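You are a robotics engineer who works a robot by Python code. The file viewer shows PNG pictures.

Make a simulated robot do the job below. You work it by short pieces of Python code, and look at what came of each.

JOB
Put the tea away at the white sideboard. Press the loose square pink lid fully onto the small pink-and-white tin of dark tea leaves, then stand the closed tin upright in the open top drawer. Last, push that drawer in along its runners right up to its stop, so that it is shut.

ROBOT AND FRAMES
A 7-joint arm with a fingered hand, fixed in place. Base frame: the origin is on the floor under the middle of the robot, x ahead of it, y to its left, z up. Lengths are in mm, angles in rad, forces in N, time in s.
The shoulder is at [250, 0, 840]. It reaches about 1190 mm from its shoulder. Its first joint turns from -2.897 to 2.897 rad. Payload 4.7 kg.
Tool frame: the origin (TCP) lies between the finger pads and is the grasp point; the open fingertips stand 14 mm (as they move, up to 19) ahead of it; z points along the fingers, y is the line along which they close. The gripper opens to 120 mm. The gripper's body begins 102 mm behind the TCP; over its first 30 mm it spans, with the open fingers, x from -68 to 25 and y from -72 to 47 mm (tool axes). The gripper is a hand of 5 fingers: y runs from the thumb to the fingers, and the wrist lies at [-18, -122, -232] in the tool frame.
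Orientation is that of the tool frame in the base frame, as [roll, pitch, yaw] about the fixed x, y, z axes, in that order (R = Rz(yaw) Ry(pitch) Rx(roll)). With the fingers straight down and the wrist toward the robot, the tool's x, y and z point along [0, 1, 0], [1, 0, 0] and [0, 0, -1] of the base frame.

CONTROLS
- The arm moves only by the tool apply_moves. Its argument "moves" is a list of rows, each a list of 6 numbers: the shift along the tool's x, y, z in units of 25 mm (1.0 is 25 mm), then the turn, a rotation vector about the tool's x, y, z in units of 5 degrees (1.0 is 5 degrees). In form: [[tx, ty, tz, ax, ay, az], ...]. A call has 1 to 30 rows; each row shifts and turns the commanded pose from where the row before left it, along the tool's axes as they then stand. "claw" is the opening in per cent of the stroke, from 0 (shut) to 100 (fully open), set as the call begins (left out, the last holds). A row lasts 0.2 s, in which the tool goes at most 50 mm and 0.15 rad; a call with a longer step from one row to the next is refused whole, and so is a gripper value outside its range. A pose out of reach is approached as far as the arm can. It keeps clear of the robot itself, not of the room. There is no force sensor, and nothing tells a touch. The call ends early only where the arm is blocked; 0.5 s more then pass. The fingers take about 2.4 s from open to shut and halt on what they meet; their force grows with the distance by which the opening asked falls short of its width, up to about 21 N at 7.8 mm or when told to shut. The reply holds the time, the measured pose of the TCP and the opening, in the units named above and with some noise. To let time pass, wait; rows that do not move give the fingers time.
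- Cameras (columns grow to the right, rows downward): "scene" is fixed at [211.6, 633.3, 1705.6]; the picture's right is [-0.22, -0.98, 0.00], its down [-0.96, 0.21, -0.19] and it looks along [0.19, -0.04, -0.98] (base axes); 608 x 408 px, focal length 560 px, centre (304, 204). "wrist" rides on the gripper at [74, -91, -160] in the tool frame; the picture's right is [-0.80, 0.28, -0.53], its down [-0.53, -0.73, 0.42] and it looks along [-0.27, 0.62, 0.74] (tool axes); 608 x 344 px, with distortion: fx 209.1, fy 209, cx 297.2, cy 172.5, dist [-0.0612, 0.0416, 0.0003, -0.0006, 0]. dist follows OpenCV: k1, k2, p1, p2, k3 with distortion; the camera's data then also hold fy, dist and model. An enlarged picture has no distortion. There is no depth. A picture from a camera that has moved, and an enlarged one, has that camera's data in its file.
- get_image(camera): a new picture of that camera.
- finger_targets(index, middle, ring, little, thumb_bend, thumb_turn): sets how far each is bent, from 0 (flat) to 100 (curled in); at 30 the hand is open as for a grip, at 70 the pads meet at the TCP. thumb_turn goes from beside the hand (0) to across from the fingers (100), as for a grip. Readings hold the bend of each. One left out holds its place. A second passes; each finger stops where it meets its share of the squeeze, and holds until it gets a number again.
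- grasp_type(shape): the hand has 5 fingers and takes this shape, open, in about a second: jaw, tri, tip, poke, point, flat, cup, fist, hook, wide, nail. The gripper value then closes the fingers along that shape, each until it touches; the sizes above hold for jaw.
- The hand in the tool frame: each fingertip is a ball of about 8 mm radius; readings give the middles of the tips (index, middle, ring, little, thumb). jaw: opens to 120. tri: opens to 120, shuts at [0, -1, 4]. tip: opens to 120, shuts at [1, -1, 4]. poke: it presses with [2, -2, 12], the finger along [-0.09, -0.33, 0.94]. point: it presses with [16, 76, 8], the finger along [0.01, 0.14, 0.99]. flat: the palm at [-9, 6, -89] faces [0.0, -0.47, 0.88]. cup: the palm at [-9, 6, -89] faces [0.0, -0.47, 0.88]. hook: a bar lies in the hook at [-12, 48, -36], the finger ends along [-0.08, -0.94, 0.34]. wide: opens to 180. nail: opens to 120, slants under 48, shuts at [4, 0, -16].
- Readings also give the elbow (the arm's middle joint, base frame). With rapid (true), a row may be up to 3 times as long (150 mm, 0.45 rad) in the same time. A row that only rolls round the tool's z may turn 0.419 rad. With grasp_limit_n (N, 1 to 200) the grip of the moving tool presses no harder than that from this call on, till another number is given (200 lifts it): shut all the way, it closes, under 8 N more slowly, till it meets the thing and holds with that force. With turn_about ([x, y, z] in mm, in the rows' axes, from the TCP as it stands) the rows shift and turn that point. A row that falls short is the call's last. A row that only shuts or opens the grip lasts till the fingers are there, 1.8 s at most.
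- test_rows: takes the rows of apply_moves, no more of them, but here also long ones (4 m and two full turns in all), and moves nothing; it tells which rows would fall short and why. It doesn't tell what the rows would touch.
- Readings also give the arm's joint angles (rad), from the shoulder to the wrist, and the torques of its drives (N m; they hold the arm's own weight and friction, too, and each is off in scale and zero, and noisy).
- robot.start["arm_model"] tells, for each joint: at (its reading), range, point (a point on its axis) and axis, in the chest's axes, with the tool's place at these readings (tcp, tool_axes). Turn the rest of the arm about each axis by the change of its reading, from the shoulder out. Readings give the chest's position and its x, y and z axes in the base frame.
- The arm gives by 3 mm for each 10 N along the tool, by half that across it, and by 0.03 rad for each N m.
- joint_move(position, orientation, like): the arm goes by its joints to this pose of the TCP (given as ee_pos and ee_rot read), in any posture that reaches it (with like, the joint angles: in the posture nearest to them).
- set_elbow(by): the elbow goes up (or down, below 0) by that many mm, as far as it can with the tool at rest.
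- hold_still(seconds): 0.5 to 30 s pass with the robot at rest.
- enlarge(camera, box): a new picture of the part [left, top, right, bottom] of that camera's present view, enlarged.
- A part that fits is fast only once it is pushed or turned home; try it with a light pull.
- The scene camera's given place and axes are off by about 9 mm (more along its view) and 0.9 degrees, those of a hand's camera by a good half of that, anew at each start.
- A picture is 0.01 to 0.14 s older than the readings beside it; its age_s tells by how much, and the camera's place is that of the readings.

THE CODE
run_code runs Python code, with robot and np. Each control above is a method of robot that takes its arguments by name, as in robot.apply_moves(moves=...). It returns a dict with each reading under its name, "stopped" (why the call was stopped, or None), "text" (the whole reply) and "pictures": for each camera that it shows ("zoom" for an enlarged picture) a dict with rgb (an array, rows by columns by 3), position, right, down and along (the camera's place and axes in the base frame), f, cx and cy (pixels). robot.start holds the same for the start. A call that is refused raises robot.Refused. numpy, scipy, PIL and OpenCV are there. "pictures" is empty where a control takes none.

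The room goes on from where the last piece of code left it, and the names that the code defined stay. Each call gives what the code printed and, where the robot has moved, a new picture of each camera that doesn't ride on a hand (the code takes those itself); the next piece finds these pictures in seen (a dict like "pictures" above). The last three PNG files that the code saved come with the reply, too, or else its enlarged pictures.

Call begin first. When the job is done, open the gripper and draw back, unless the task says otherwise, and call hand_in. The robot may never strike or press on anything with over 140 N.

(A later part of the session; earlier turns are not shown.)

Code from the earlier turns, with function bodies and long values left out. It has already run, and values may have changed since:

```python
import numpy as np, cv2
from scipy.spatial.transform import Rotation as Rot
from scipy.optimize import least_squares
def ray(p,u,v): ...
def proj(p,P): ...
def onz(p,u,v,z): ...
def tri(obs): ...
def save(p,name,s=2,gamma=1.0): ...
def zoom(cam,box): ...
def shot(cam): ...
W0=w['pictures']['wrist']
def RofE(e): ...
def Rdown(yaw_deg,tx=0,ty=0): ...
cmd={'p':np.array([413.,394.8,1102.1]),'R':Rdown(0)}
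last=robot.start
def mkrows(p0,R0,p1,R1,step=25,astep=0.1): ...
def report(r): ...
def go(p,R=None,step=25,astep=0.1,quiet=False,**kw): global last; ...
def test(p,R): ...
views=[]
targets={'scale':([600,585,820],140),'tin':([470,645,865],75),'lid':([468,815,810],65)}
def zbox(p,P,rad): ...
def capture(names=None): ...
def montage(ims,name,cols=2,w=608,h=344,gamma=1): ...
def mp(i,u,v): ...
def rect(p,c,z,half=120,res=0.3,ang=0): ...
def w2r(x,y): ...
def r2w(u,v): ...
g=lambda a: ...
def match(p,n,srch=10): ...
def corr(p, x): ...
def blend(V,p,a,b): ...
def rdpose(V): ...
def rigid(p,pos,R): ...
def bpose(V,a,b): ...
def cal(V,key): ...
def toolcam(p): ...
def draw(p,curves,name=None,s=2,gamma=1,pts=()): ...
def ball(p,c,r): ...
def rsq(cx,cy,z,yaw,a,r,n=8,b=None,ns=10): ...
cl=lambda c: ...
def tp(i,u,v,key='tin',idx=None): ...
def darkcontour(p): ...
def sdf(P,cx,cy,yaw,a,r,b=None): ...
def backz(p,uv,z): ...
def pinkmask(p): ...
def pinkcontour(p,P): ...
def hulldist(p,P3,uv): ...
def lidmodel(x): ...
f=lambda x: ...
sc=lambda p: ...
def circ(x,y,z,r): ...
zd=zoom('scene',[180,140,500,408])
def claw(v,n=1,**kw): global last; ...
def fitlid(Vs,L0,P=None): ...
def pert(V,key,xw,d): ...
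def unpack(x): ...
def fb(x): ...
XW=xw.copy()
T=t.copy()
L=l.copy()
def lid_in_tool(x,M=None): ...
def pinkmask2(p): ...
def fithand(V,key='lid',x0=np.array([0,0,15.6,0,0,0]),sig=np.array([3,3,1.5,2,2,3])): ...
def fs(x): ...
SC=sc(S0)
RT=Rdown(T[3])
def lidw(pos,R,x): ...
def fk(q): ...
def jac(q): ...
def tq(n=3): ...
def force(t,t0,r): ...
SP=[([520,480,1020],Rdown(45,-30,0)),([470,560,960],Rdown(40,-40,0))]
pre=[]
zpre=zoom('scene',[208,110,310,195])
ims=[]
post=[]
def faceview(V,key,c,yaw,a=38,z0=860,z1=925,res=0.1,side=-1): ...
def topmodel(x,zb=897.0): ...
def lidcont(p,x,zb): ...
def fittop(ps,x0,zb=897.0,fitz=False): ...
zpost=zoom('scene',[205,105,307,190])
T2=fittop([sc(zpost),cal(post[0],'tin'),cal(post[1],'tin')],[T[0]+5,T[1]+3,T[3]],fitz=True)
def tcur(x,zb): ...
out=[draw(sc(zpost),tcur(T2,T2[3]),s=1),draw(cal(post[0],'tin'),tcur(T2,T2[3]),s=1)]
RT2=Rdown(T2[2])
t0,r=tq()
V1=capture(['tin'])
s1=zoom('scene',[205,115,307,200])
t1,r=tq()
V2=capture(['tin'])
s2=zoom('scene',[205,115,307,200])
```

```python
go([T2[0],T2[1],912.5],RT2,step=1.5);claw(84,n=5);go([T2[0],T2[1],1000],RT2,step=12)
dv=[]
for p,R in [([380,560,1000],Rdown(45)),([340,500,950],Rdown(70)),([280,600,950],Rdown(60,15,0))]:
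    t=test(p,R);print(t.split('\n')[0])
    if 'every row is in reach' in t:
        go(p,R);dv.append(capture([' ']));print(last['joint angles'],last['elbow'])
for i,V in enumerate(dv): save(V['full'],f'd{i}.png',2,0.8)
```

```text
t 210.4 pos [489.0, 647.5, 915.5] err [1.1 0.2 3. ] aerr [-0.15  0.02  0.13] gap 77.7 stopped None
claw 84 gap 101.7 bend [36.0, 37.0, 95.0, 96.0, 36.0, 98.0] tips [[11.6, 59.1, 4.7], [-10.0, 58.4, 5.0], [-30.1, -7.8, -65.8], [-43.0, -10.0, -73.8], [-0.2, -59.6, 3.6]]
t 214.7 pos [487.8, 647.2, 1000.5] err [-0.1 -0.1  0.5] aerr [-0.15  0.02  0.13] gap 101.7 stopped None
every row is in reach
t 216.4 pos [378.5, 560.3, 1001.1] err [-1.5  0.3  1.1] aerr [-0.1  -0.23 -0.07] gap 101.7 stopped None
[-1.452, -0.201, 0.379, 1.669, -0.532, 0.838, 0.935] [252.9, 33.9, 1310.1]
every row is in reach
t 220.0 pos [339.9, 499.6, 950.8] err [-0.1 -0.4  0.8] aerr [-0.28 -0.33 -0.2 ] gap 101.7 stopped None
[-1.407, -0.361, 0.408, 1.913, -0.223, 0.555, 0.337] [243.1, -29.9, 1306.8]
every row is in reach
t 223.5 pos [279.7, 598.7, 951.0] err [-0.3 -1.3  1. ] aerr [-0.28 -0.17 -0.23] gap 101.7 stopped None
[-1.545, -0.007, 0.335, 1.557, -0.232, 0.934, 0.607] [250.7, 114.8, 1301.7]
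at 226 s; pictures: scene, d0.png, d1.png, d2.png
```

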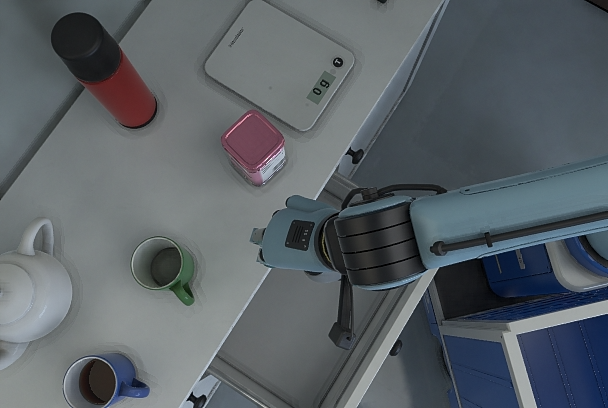

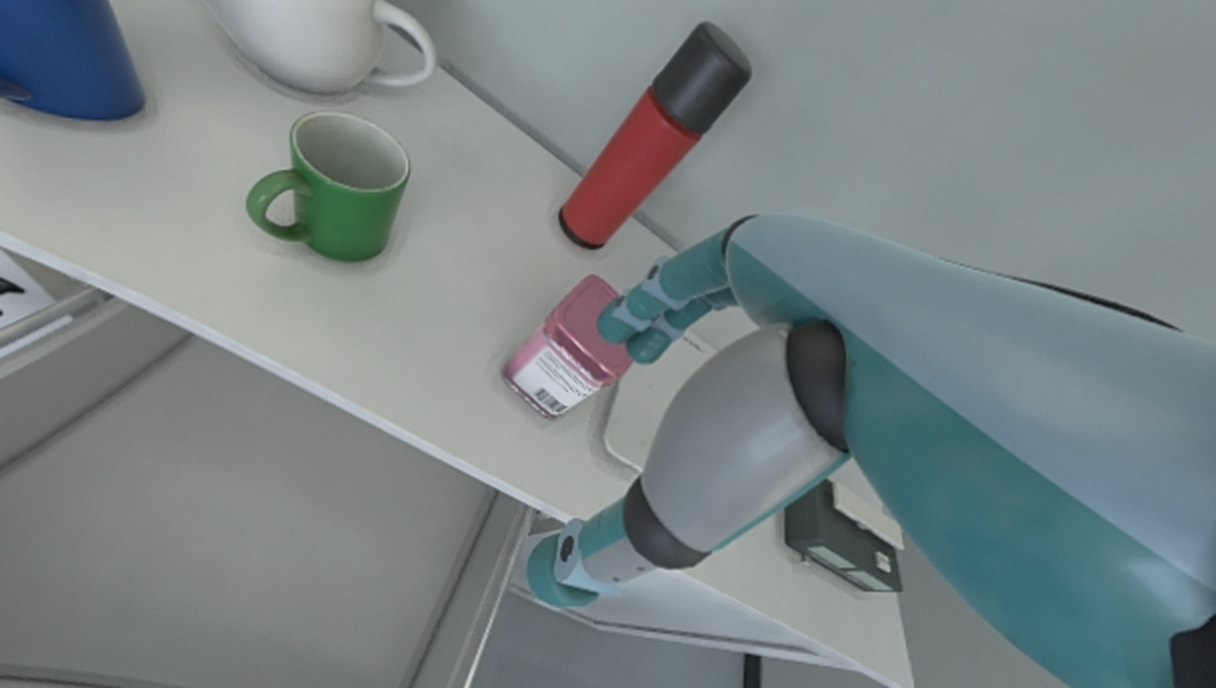

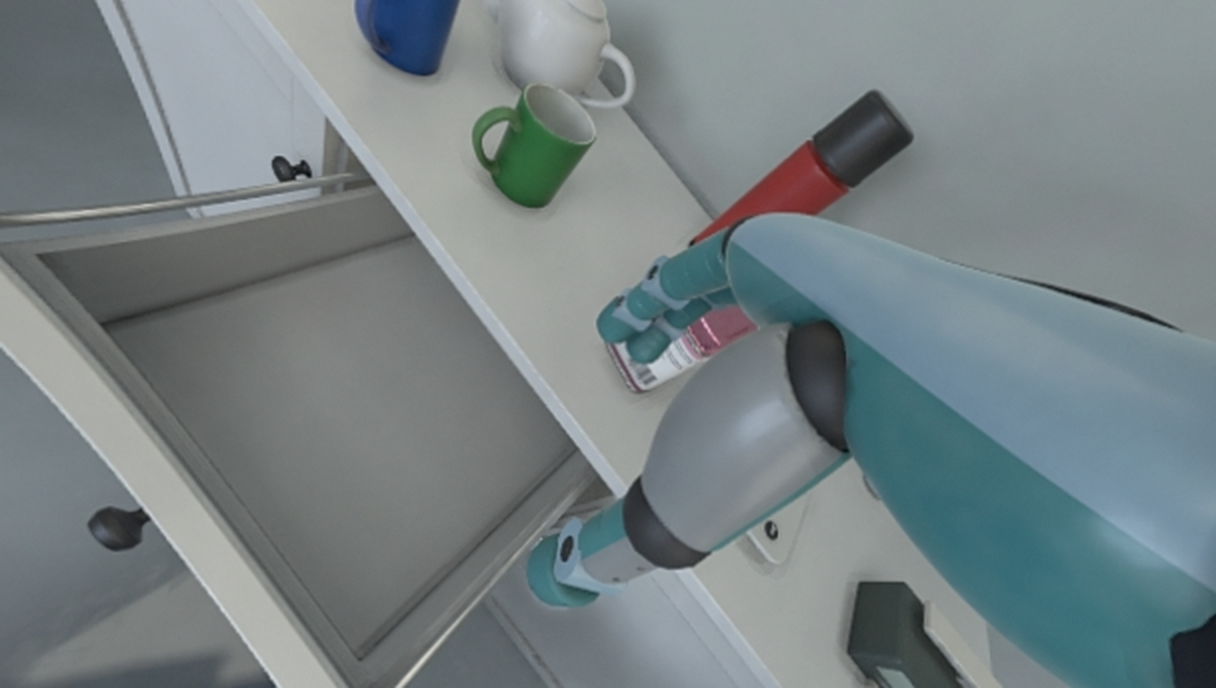

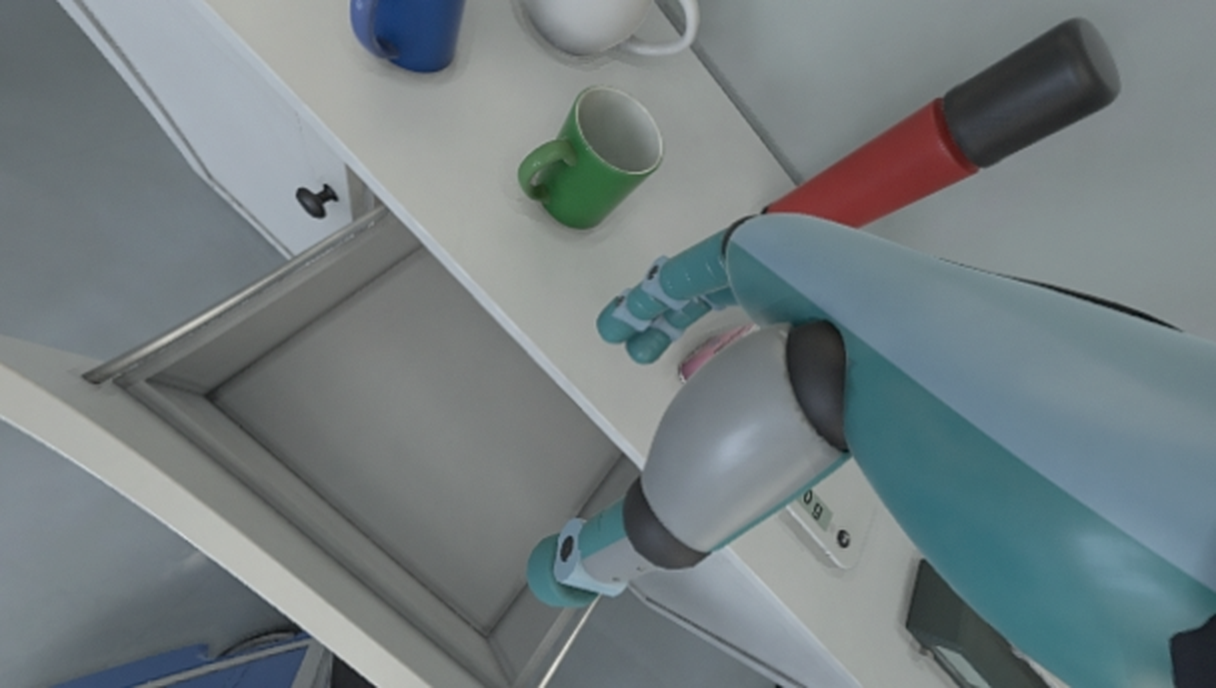

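```python
D0,D1,D2=[cal(V,'full') for V in dv];ZD=sc(zd)
h=lambda p,u,v:(p,u/2-.25,v/2-.25)
W0c=corr(rigid(W0,np.array([413.,394.6,1102.1]),Rdown(0)),XW)
e1=onz(SC,440,8,799.4);e2=onz(SC,190,390,799.4);ed=(e2-e1)/np.linalg.norm(e2-e1);print('edge dir',np.degrees(np.arctan2(ed[1],ed[0])),e1,e2)
nn=np.array([ed[1],-ed[0],0])  # into the sideboard
def loc(P): return np.array([(P-e1)@ed,(P-e1)@nn,P[2]])
for n,o in {'floorRF':[h(ZD,838,322),h(D1,360,658),h(D2,487,635)],'floorLF':[h(D1,103,324),h(D2,208,396)],'knob':[h(ZD,778,633),h(D1,113,528)],
  'frontin':[h(ZD,970,229),h(W0c,449,633)],'frontout':[h(ZD,993,245),h(W0c,453,653)],'railR':[h(ZD,908,294),h(W0c,396,643)],'wallLF':[h(D1,38,254),h(D2,146,380)],
  'knobL':[h(ZD,182,797),h(D1,283,168),h(D2,311,202)],'knobR':[h(ZD,662,50),h(W0c,402,447)]}.items():
    P,e=tri(o);print(n,P.round(1),loc(P).round(1),e)
print(loc(np.array([250,0,840])))
```

```text
edge dir 134.6716333775905 [694.957 269.195 799.4  ] [141.839 828.69  799.4  ]
floorRF [304.4 373.  564.6] [ 348.4 -204.7  564.6] [1.5, 1.3, 0.9]
floorLF [ 19.6 657.8 575.9] [ 751.1 -207.1  575.9] [1.0, 1.0]
knob [122.  476.2 666.6] [ 550.  -261.9  666.6] [1.0, 1.0]
frontin [324.5 328.4 765.2] [ 302.6 -221.8  765.2] [0.2, 0.2]
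frontout [311.5 321.  776.4] [ 306.4 -236.3  776.4] [0.5, 0.5]
railR [301.4 358.9 708.7] [ 340.5 -216.8  708.7] [1.4, 1.4]
wallLF [ 17.1 658.1 684.6] [ 753.2 -208.7  684.6] [0.3, 0.3]
knobL [105.1 843.3 667.8] [823.  -15.8 667.8] [3.0, 2.7, 0.8]
knobR [491.1 459.5 666.3] [278.6 -11.1 666.3] [0.6, 0.6]
[ 121.386 -505.686  840.   ]
at 226 s; pictures: none, as the robot has not moved
```

```python
def wl(s,n,z): return e1*[1,1,0]+s*ed+n*nn+np.array([0,0,z])
YD=np.degrees(np.arctan2(nn[1],nn[0]));print(YD,wl(550,-112,675))
zs=zoom('scene',[205,105,307,190])
go([430,580,1000],RT2);r=robot.grasp_type(shape='jaw');claw(86,n=2)
V=capture(['tin'])
T3=fittop([sc(zs),cal(V,'tin')],T2,fitz=True);print(T3)
print(test(wl(550,-112,670),Rdown(YD)))
RT3=Rdown(T3[2]);o=RT3@np.array([-2,0,0]);GX,GY=T3[0]-o[0],T3[1]-o[1]
go([GX,GY,990],RT3);go([GX,GY,930],RT3,step=12);t0,r=tq(2);go([GX,GY,888],RT3,step=5);t1,r=tq(2);print(force(t1,t0,r))
V=capture(['tin']);save(V['tin'],'z.png',2,0.7)
```

```text
44.6716333775905 [228.635 581.586 675.   ]
t 227.5 pos [430.2, 579.4, 1001.8] err [ 0.2 -0.6  1.8] aerr [-0.02  0.03  0.01] gap 101.7 stopped None
claw 86 gap 100.4 bend [36.0, 36.0, 36.0, 39.0, 37.0, 98.0] tips [[7.7, 60.5, 5.0], [-12.3, 60.0, 4.8], [-33.5, 60.7, 0.1], [-49.4, 56.6, -17.6], [0.1, -59.0, 2.5]]
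[487.144 647.299  32.365 896.484]
every row is in reach
fingertips at the last pose, as now bent (base frame): [[267.0, 628.0, 667.0], [281.0, 614.0, 666.0], [295.0, 600.0, 671.0], [304.0, 585.0, 688.0], [185.0, 538.0, 668.0]]
t 233.6 pos [485.9, 648.6, 991.2] err [-0.2 -0.4  1.2] aerr [-0.12 -0.03 -0.15] gap 100.1 stopped None
t 234.9 pos [487.2, 648.4, 930.4] err [ 1.1 -0.6  0.4] aerr [-0.08 -0.09 -0.27] gap 100.1 stopped None
t 238.1 pos [486.7, 650.4, 889.0] err [0.6 1.4 1. ] aerr [-0.08 -0.09 -0.27] gap 100.1 stopped None
[ 0.547  1.477 -0.654]
at 241 s; pictures: scene, z.png
```

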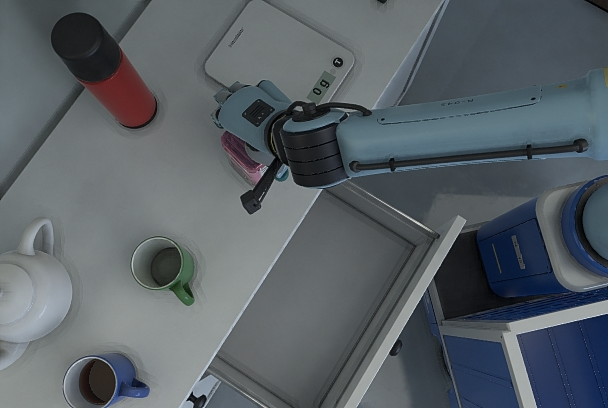

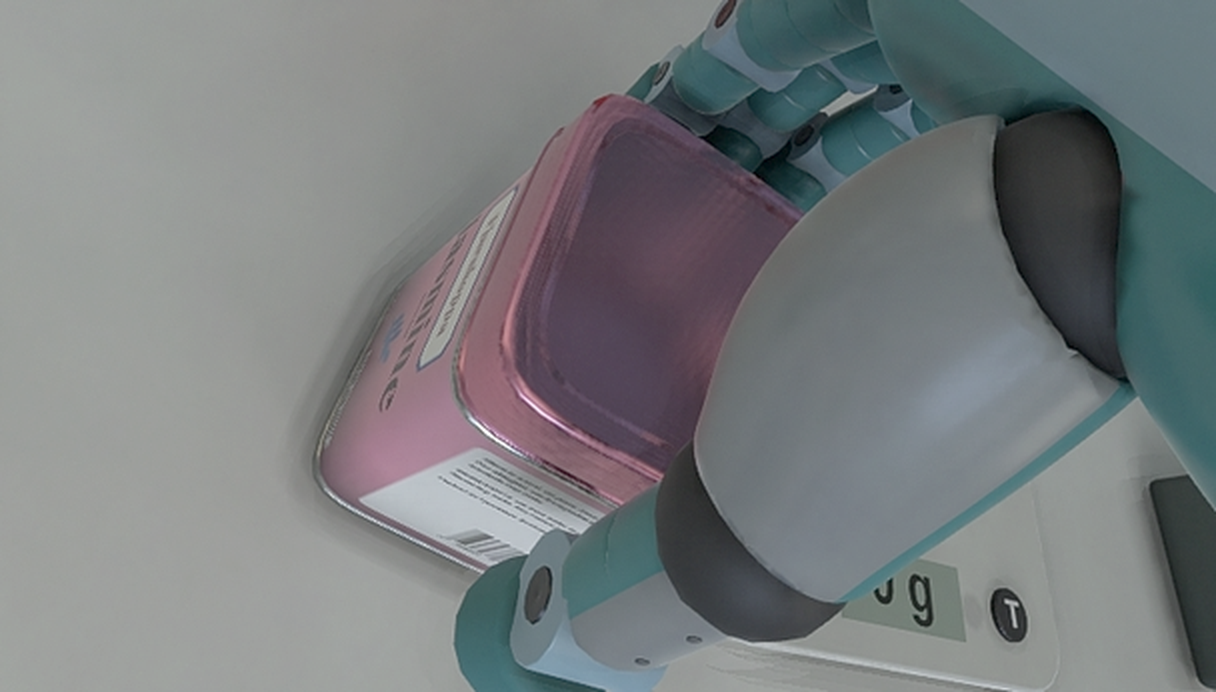

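```python
claw(69);claw(0,n=6,grasp_limit_n=14);t0,r=tq(2)
V1=capture(['tin'])
go([GX,GY,903],RT3,step=3);t1,r=tq(2);print(force(t1,t0,r),r['finger_gap'],r['fingertips'])
targets['tin']=([T3[0],T3[1],905],75)
V2=capture(['tin'])
out=[draw(cal(V1,'tin'),tcur(T3,897),s=1),draw(cal(V2,'tin'),tcur(T3,912),s=1),draw(sc(zoom('scene',[205,115,307,200])),tcur(T3,912),s=1)]
montage(out,'z.png',2,608,408,gamma=0.7)
```

```text
claw 69 gap 81.5 bend [43.0, 42.0, 42.0, 43.0, 43.0, 99.0] tips [[7.0, 49.9, 4.0], [-12.5, 49.9, 4.8], [-33.7, 49.8, 0.6], [-50.9, 51.7, -15.0], [-0.1, -51.1, 3.1]]
claw 0 gap 68.0 bend [47.0, 47.0, 49.0, 51.0, 48.0, 100.0] tips [[7.0, 43.2, 5.1], [-13.5, 42.7, 3.6], [-32.8, 40.7, 0.3], [-51.9, 40.7, -13.9], [-0.3, -44.1, 2.9]]
t 249.1 pos [486.5, 648.4, 904.8] err [ 0.4 -0.6  1.8] aerr [-0.05 -0.14 -0.21] gap 68.0 stopped None
[-0.039 -0.549 -2.305] 68.0 [[7.0, 43.2, 5.1], [-13.1, 44.1, 5.4], [-32.3, 40.3, 0.4], [-51.9, 40.7, -13.9], [-1.4, -43.8, 2.9]]
at 252 s; pictures: scene, z.png
```

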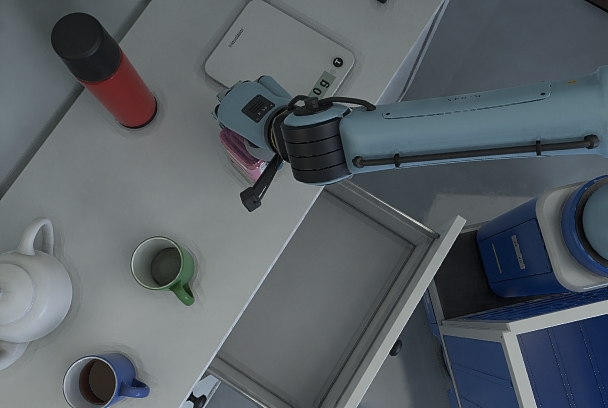

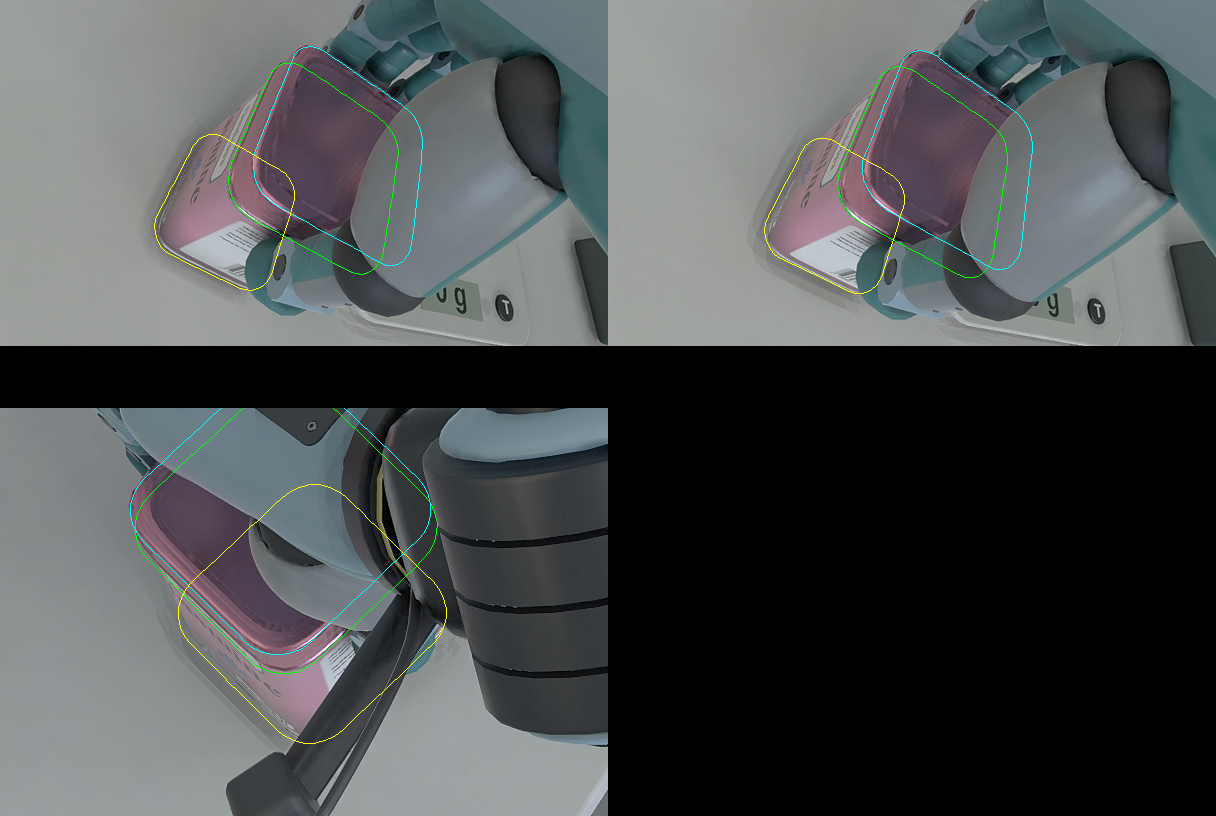

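```python
RD=Rdown(YD)
go([GX,GY,950],RT3,step=10)
go(wl(550,-112,950),RD,step=15)
go(wl(550,-112,800),RD,step=12);t0,r=tq(2);print(r['finger_gap'],r['joint angles'],r['elbow'])
save(shot('wrist'),'w.png',2,0.8)
save(zoom('scene',[200,170,480,400]),'z.png',2,0.8)
```

```text
t 253.5 pos [485.8, 649.2, 951.8] err [-0.3  0.2  1.8] aerr [ 0.08 -0.13 -0.21] gap 67.9 stopped None
t 257.7 pos [228.8, 582.6, 950.1] err [0.2 1.  0.1] aerr [-0.14 -0.19 -0.14] gap 67.5 stopped None
t 260.8 pos [228.9, 581.4, 802.0] err [ 0.3 -0.2  2. ] aerr [-0.23 -0.1  -0.37] gap 67.4 stopped None
67.4 [-1.768, -0.087, 0.586, 1.763, -0.89, 0.705, 1.639] [223.3, 131.2, 1275.3]
at 262 s; pictures: scene, w.png, z.png
```

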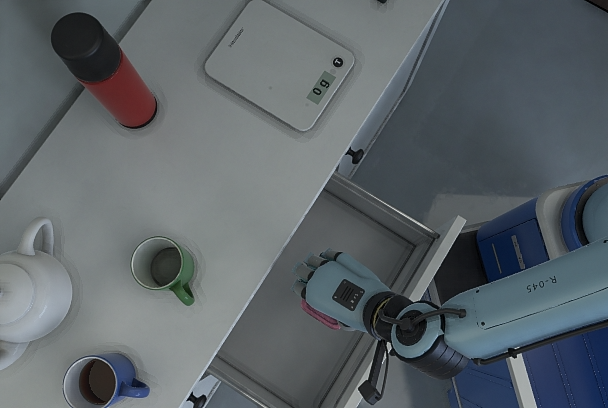

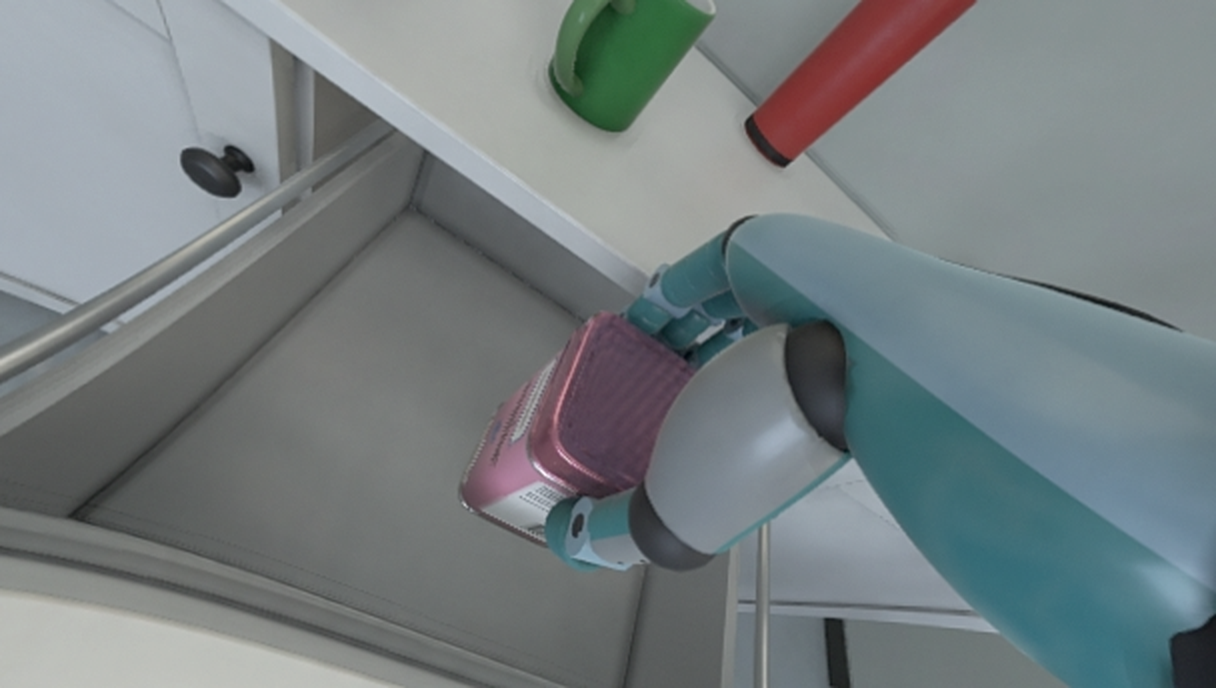

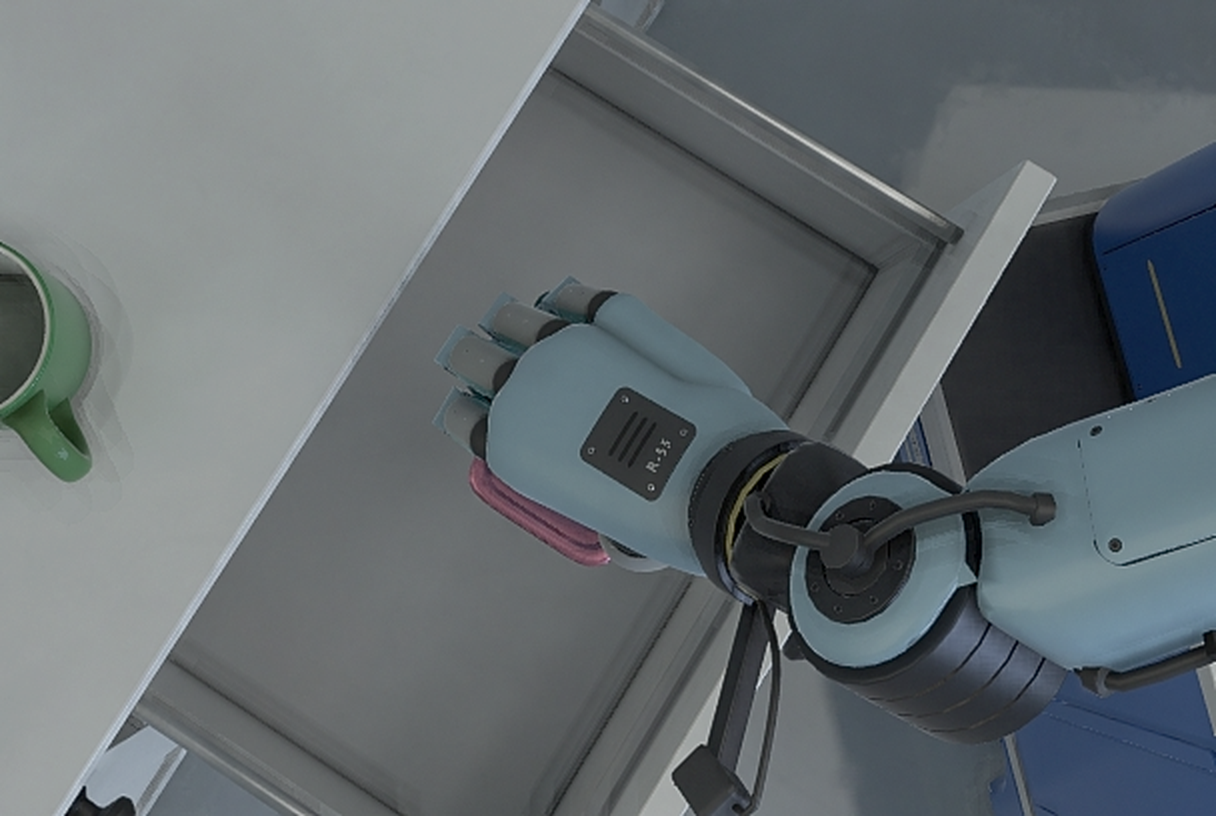

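```python
V=capture([' ']);D3=cal(V,'full')
P,e=tri([h(D1,103,324),h(D2,208,396),h(D3,76,517)]);print(loc(P),e)
go(wl(550,-106,720),RD,step=8);go(wl(550,-106,684),RD,step=4);tp_,r=tq(2);t0=tp_
for z in range(680,644,-3):
    go(wl(550,-106,z),RD,step=1.5,quiet=True);t1,r=tq(2);F=force(t1,t0,r);dF=force(t1,tp_,r);tp_=t1
    print(z,r['ee_pos'],'F',F.round(1),'dF',dF.round(1),r['finger_gap'])
    if F[2]>2.5 and dF[2]>1.2: break
save(shot('wrist'),'w.png',2,0.7)
```

```text
[ 749.23  -207.507  578.094] [1.1, 1.8, 2.1]
t 266.5 pos [231.9, 585.6, 720.6] err [-1.  -0.2  0.6] aerr [-0.1   0.02 -0.2 ] gap 67.4 stopped None
t 268.7 pos [232.0, 585.9, 685.6] err [-0.9  0.1  1.6] aerr [-0.06 -0.02 -0.2 ] gap 67.4 stopped None
680 [232.4, 585.0, 681.5] F [ 0.1  0.1 -0.1] dF [ 0.1  0.1 -0.1] 67.4
677 [232.5, 584.5, 678.4] F [-0.   0.4 -0.4] dF [-0.1  0.3 -0.3] 67.4
674 [232.9, 585.9, 675.6] F [ 0.2  0.6 -0.5] dF [ 0.2  0.2 -0.1] 67.7
671 [232.2, 586.4, 672.8] F [ 0.1  0.9 -0.8] dF [-0.1  0.3 -0.3] 67.6
668 [232.9, 584.3, 669.0] F [-0.   1.  -0.9] dF [-0.1  0.1 -0.1] 67.8
665 [232.8, 585.3, 666.5] F [-0.   1.3 -1.2] dF [-0.   0.3 -0.3] 67.7
662 [233.2, 584.1, 664.3] F [-0.3  0.7  2.5] dF [-0.2 -0.7  3.7] 67.7
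at 282 s; pictures: scene, w.png
```

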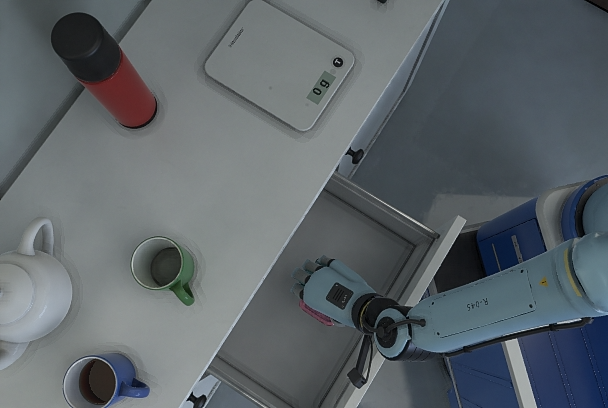

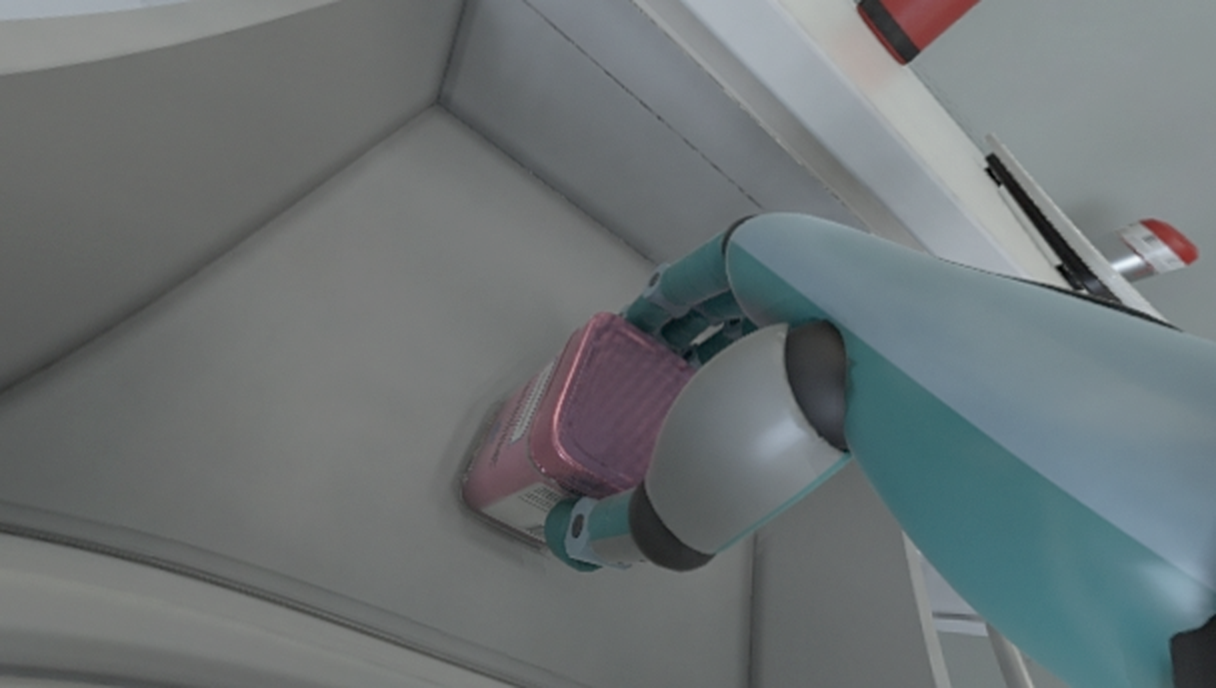

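```python
claw(81,n=6);robot.hold_still(seconds=0.5)
a=shot('wrist')
go(wl(550,-106,720),RD,step=5);b=shot('wrist')
go(wl(550,-106,860),RD,step=12);c=shot('wrist')
go(wl(450,-150,900),Rdown(60),step=15)
targets['tin']=(wl(548,-106,640),85);V=capture(['tin'])
montage([a,b,c,V['tin']],'w.png',gamma=0.7)
```

```text
claw 81 gap 95.4 bend [38.0, 38.0, 38.0, 38.0, 39.0, 99.0] tips [[7.0, 57.4, 5.4], [-13.4, 57.0, 5.4], [-32.8, 58.4, 0.1], [-51.1, 58.9, -18.0], [0.1, -57.8, 3.2]]
t 287.8 pos [232.4, 585.7, 721.1] err [-0.5 -0.1  1.1] aerr [-0.1  -0.14 -0.2 ] gap 95.4 stopped None
t 290.6 pos [232.1, 585.6, 861.6] err [-0.8 -0.2  1.6] aerr [-0.1  -0.14 -0.2 ] gap 95.4 stopped None
t 292.6 pos [271.0, 484.3, 901.3] err [-0.9  0.5  1.3] aerr [-0.02  0.14  0.12] gap 95.4 stopped None
at 295 s; pictures: scene, w.png
```

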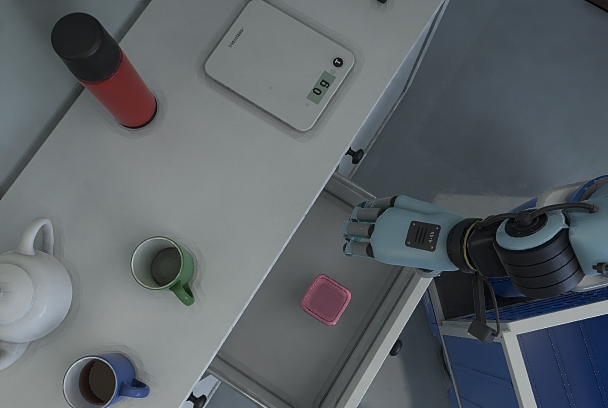

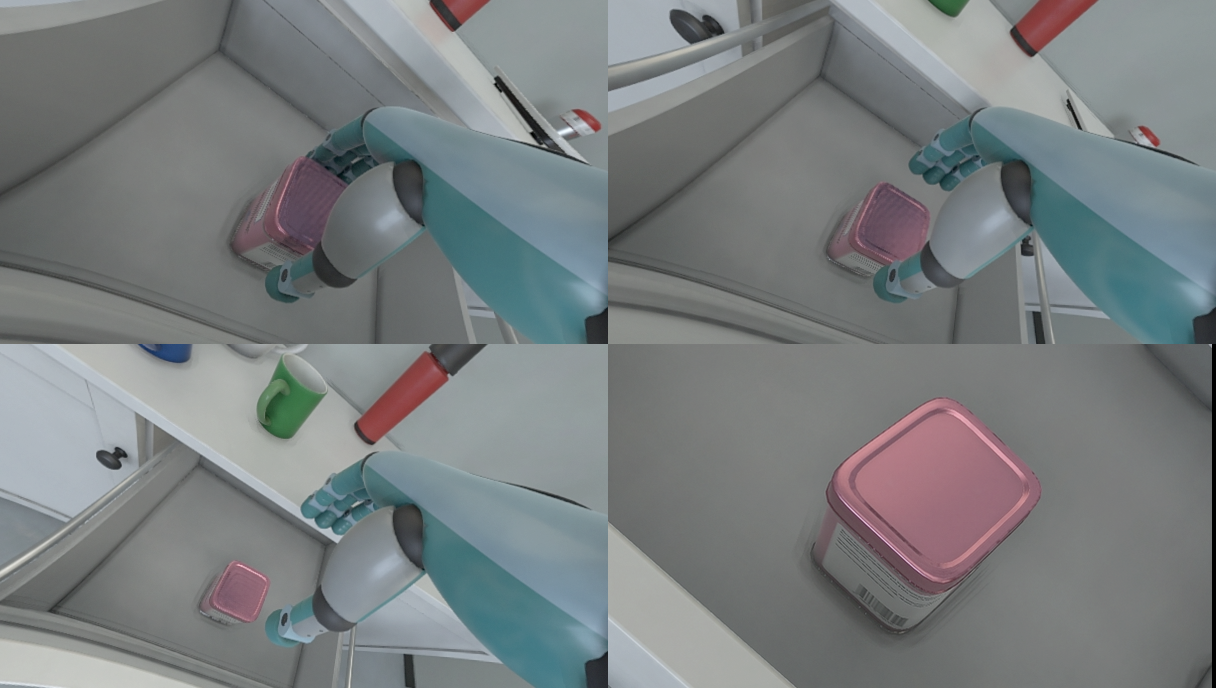

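```python
zs=sc(zoom('scene',[275,266,377,334]));tp0=wl(548,-106,0)
TD=fittop([zs,cal(V,'tin')],[tp0[0],tp0[1],YD],zb=673,fitz=True);print('tin in drawer',TD,loc(np.r_[TD[:2],TD[3]]))
def testseq(seq):
    rows=[];p,R=cmd['p'],cmd['R']
    for p1,R1 in seq: rows+=mkrows(p,R,p1,R1,100,0.3);p,R=np.array(p1,float),R1
    return robot.test_rows(moves=rows)['text']
for th in (45,60,75):
    R=Rdown(YD,-th)
    print(th,testseq([(wl(550,-280,900),R),(wl(550,-280,725),R),(wl(550,20,725),R)]))
go(wl(500,-260,900),Rdown(90,20,0),step=20)
Vx=capture([' ']);save(Vx['full'],'w.png',2,0.8)
```

```text
tin in drawer [234.875 583.345  44.771 671.42 ] [ 546.864 -106.326  671.42 ]
45 every row is in reach
fingertips at the last pose, as now bent (base frame): [[349.0, 709.0, 763.0], [363.0, 695.0, 763.0], [375.0, 679.0, 767.0], [379.0, 658.0, 781.0], [295.0, 646.0, 683.0]]
60 every row is in reach
fingertips at the last pose, as now bent (base frame): [[341.0, 702.0, 773.0], [355.0, 688.0, 773.0], [366.0, 671.0, 776.0], [368.0, 647.0, 786.0], [304.0, 655.0, 674.0]]
75 would fall short: row 7, 8, 9, 10 (row 7: the arm would meet the robot's body; short by 55.0 mm and 0.0 rad; another posture of the arm reaches the last pose)
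fingertips at the last pose, as now bent (base frame): [[332.0, 692.0, 780.0], [346.0, 678.0, 780.0], [356.0, 661.0, 782.0], [357.0, 636.0, 788.0], [314.0, 665.0, 670.0]]
t 296.5 pos [158.6, 441.8, 901.2] err [ 0.1 -0.2  1.2] aerr [-0.14 -0.06 -0.15] gap 95.4 stopped None
at 299 s; pictures: scene, w.png
```

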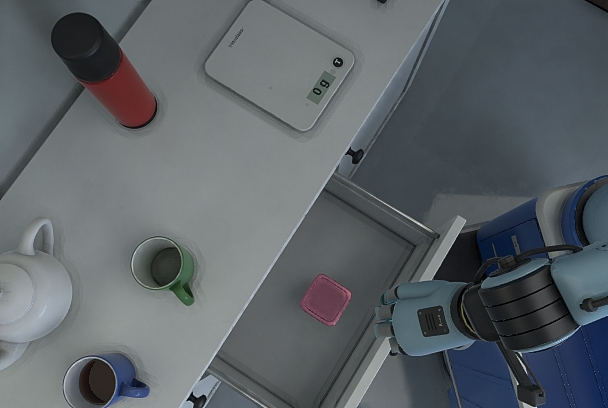

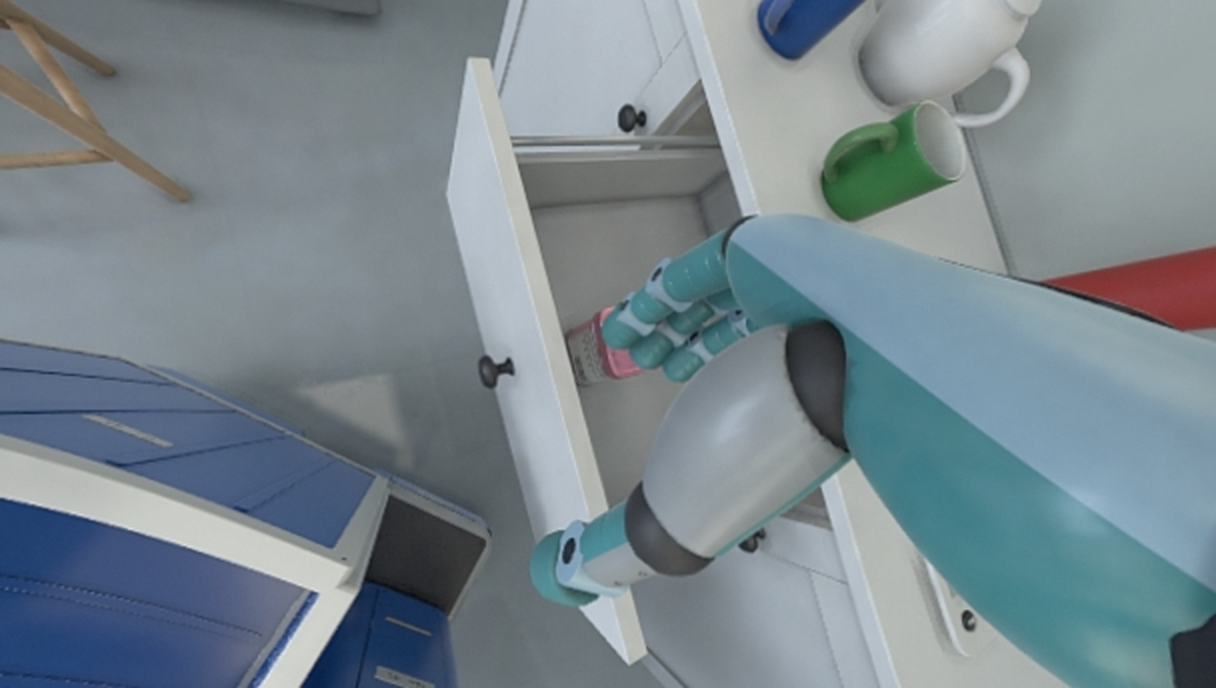

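```python
DX=cal(Vx,'full')
for n,o in {'box inner':[h(SC,1036,668),h(DX,318,593)],'box low':[h(SC,884,645),h(DX,383,478)],'knob':[h(ZD,778,633),h(D1,113,528),h(DX,489,372)],'knobL':[h(ZD,182,797),h(D1,283,168),h(D2,311,202),h(DX,627,118)],
  'frontoutR':[h(ZD,993,245),h(W0c,453,653),h(DX,629,665)],'frontinR':[h(ZD,970,229),h(DX,647,654)]}.items():
    P,e=tri(o);print(n,P.round(1),loc(P).round(1),e)
for uv in [(468,58),(490,58)]: print(loc(onz(*h(DX,*uv),772)))
r=robot.grasp_type(shape='poke');r=robot.hold_still(seconds=1);print(r['fingertips'])
for th in (50,55,60):
    R=Rdown(YD,-th);print(th,'wrist',wl(550,-275,730)+R@np.array([-18,-122,-232]),'cam',wl(550,-275,730)+R@np.array([74,-91,-160]))
    print(testseq([(wl(550,-275,900),R),(wl(550,-275,730),R),(wl(550,20,730),R)]))
```

```text
box inner [ 96.2 245.1 643.9] [ 403.8 -442.8  643.9] [1.4, 1.4]
box low [106.9 267.6 130.7] [ 412.3 -419.3  130.7] [11.7, 11.7]
knob [121.1 476.  662.8] [ 550.5 -262.7  662.8] [1.4, 0.9, 0.5]
knobL [103.2 845.8 662. ] [826.1 -15.4 662. ] [4.3, 2.4, 1.3, 3.0]
frontoutR [311.6 320.2 773.4] [ 305.8 -236.8  773.4] [0.4, 0.7, 0.3]
frontinR [323.5 331.2 773.2] [ 305.3 -220.6  773.2] [0.5, 0.5]
[ 797.288 -239.999  772.   ]
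[ 798.919 -221.521  772.   ]
[[3.2, 0.2, 3.0], [-10.5, -3.7, -56.4], [-30.1, -8.4, -66.3], [-44.8, -10.6, -73.6], [6.8, -4.6, -48.5]]
50 wrist [-56.783 274.11  785.669] cam [-68.068 392.321 763.136]
every row is in reach
fingertips at the last pose, as now bent (base frame): [[322.0, 678.0, 730.0], [298.0, 634.0, 764.0], [304.0, 613.0, 768.0], [309.0, 597.0, 771.0], [289.0, 651.0, 760.0]]
55 wrist [-59.54  271.384 763.133] cam [-69.632 390.775 747.229]
every row is in reach
fingertips at the last pose, as now bent (base frame): [[322.0, 678.0, 729.0], [296.0, 632.0, 760.0], [302.0, 611.0, 763.0], [306.0, 595.0, 765.0], [287.0, 649.0, 756.0]]
60 wrist [-60.89  270.049 740.345] cam [-70.204 390.21  731.192]
every row is in reach
fingertips at the last pose, as now bent (base frame): [[323.0, 678.0, 730.0], [295.0, 630.0, 756.0], [300.0, 609.0, 757.0], [305.0, 593.0, 759.0], [286.0, 647.0, 752.0]]
at 301 s; pictures: scene
```

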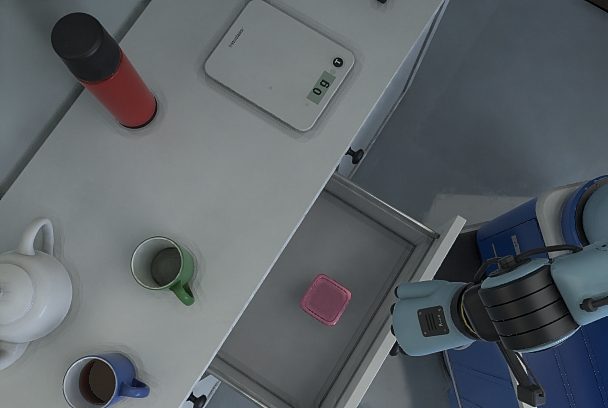

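```python
RP=Rdown(YD,-55)
print(testseq([(wl(548,-272,900),RP),(wl(548,-272,715),RP),(wl(548,20,715),RP)]).split('\n')[0])
go(wl(548,-272,900),RP,step=20,astep=0.08);print(last['joint angles'])
go(wl(548,-272,790),RP,step=12);print(last['joint angles'])
go(wl(548,-272,715),RP,step=8);print(last['joint angles'],last['elbow'])
save(shot('wrist'),'w.png',2,0.8)
```

```text
every row is in reach
t 305.4 pos [116.6, 467.3, 901.1] err [ 0.3 -0.4  1.1] aerr [ 0.07 -0.15 -0.03] gap 0.0 stopped None
[-2.417, -0.265, 0.881, 1.868, -1.539, 1.642, 2.482]
t 307.7 pos [116.9, 468.2, 791.4] err [0.6 0.5 1.4] aerr [-0.01 -0.15 -0.03] gap 0.0 stopped None
[-2.416, -0.119, 1.03, 1.798, -1.527, 1.634, 2.705]
t 310.2 pos [117.4, 467.7, 716.9] err [1.1 0.  1.9] aerr [-0.01 -0.15 -0.03] gap 0.0 stopped None
[-2.416, 0.007, 1.122, 1.709, -1.52, 1.627, 2.838] [69.9, 162.3, 1150.5]
at 310 s; pictures: scene, w.png
```

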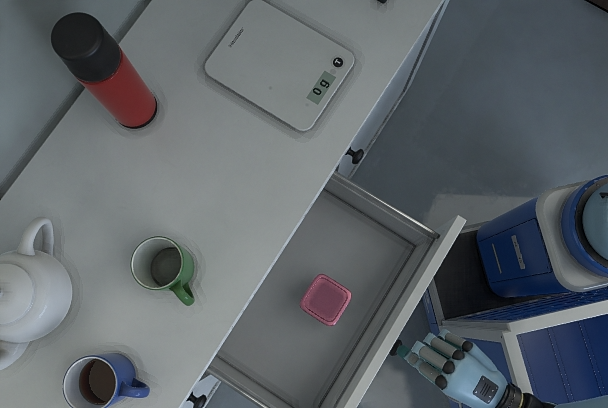

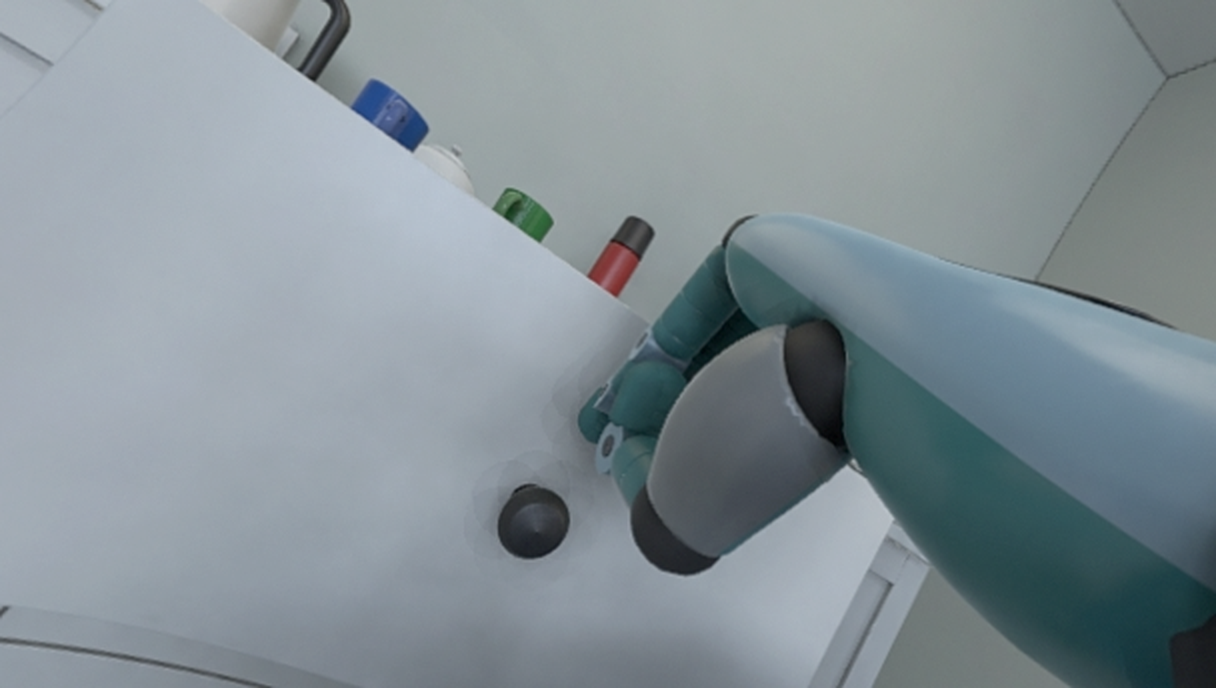

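```python
go(wl(548,-266,715),RP,step=2);t0,r=tq(2)
for n in (-250,-240,-225,-190,-130):
    go(wl(548,n,715),RP,step=4,quiet=True);t1,r=tq(2);F=force(t1,t0,r)
    print(n,loc(np.array(r['ee_pos'])).round(1),'Fn',round(F@nn,1),'Fs',round(F@ed,1),'Fz',round(F[2],1),r['fingertips'][0],r['joint angles'][-1])
    if n-loc(np.array(r['ee_pos']))[1]>12: break
save(shot('wrist'),'w.png',2,0.8)
```

```text
t 311.3 pos [121.3, 471.2, 718.1] err [ 0.8 -0.7  3.1] aerr [ 0.03 -0.19  0.03] gap 0.0 stopped None
-250 [ 546.9 -251.9  717. ] Fn -2.4 Fs -0.4 Fz 0.2 [3.4, -1.0, 3.1] 2.836
-240 [ 548.5 -239.9  715.9] Fn -2.8 Fs 0.1 Fz -0.5 [3.3, 1.0, 4.0] 2.838
-225 [ 547.8 -225.5  717.3] Fn -3.5 Fs 0.4 Fz -0.3 [1.8, 4.1, 3.8] 2.836
-190 [ 547.5 -191.6  717.7] Fn -3.6 Fs 0.6 Fz -0.3 [3.7, -8.7, -0.9] 2.845
-130 [ 548.2 -130.9  716.9] Fn -4.4 Fs 1.5 Fz -3.2 [3.4, -7.9, 0.3] 2.836
at 327 s; pictures: scene, w.png
```

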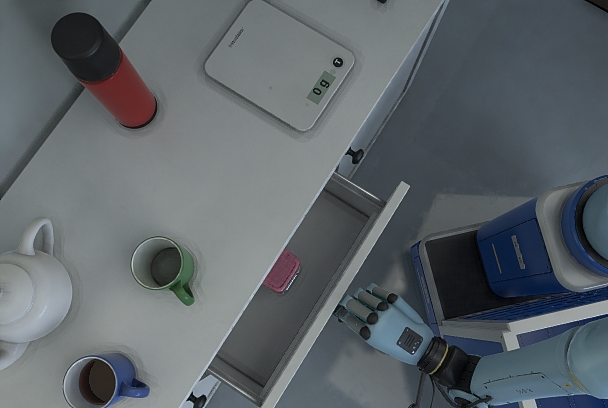

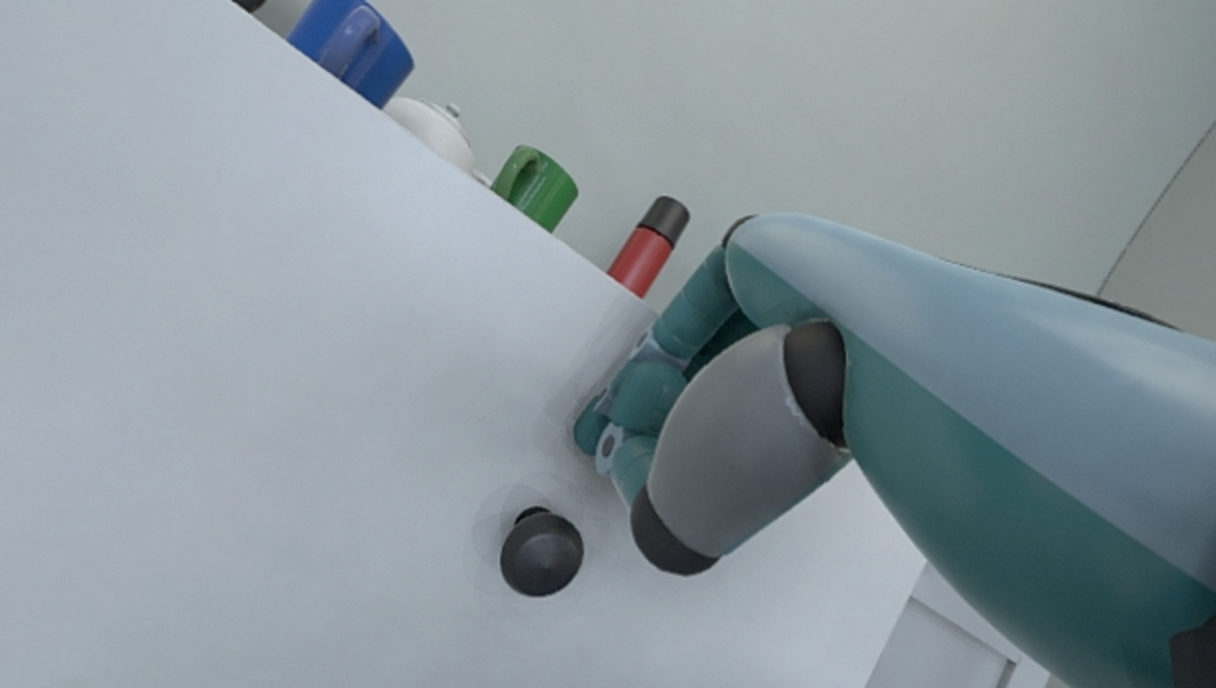

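```python
print('front',loc(onz(SC,409.5,186,773)))
for n in (-80,-30):
    go(wl(548,n,715),RP,step=4,quiet=True);t1,r=tq(2);F=force(t1,t0,r)
    print(n,loc(np.array(r['ee_pos'])).round(1),'Fn',round(F@nn,1),'Fs',round(F@ed,1),'Fz',round(F[2],1),r['fingertips'][0])
save(shot('wrist'),'w.png',2,0.8)
zs=sc(zoom('scene',[220,130,420,370]));save(zs,'z.png',2,0.8);print(zs['rgb'].shape)
```

```text
front [ 306.413 -123.37   773.   ]
-80 [548.1 -80.3 716.6] Fn -4.7 Fs -1.3 Fz -3.7 [5.6, -9.4, -0.9]
-30 [547.3 -29.7 715.3] Fn -4.1 Fs -1.4 Fz -4.4 [4.3, -8.1, -0.6]
(408, 608, 3)
at 335 s; pictures: scene, w.png, z.png
```

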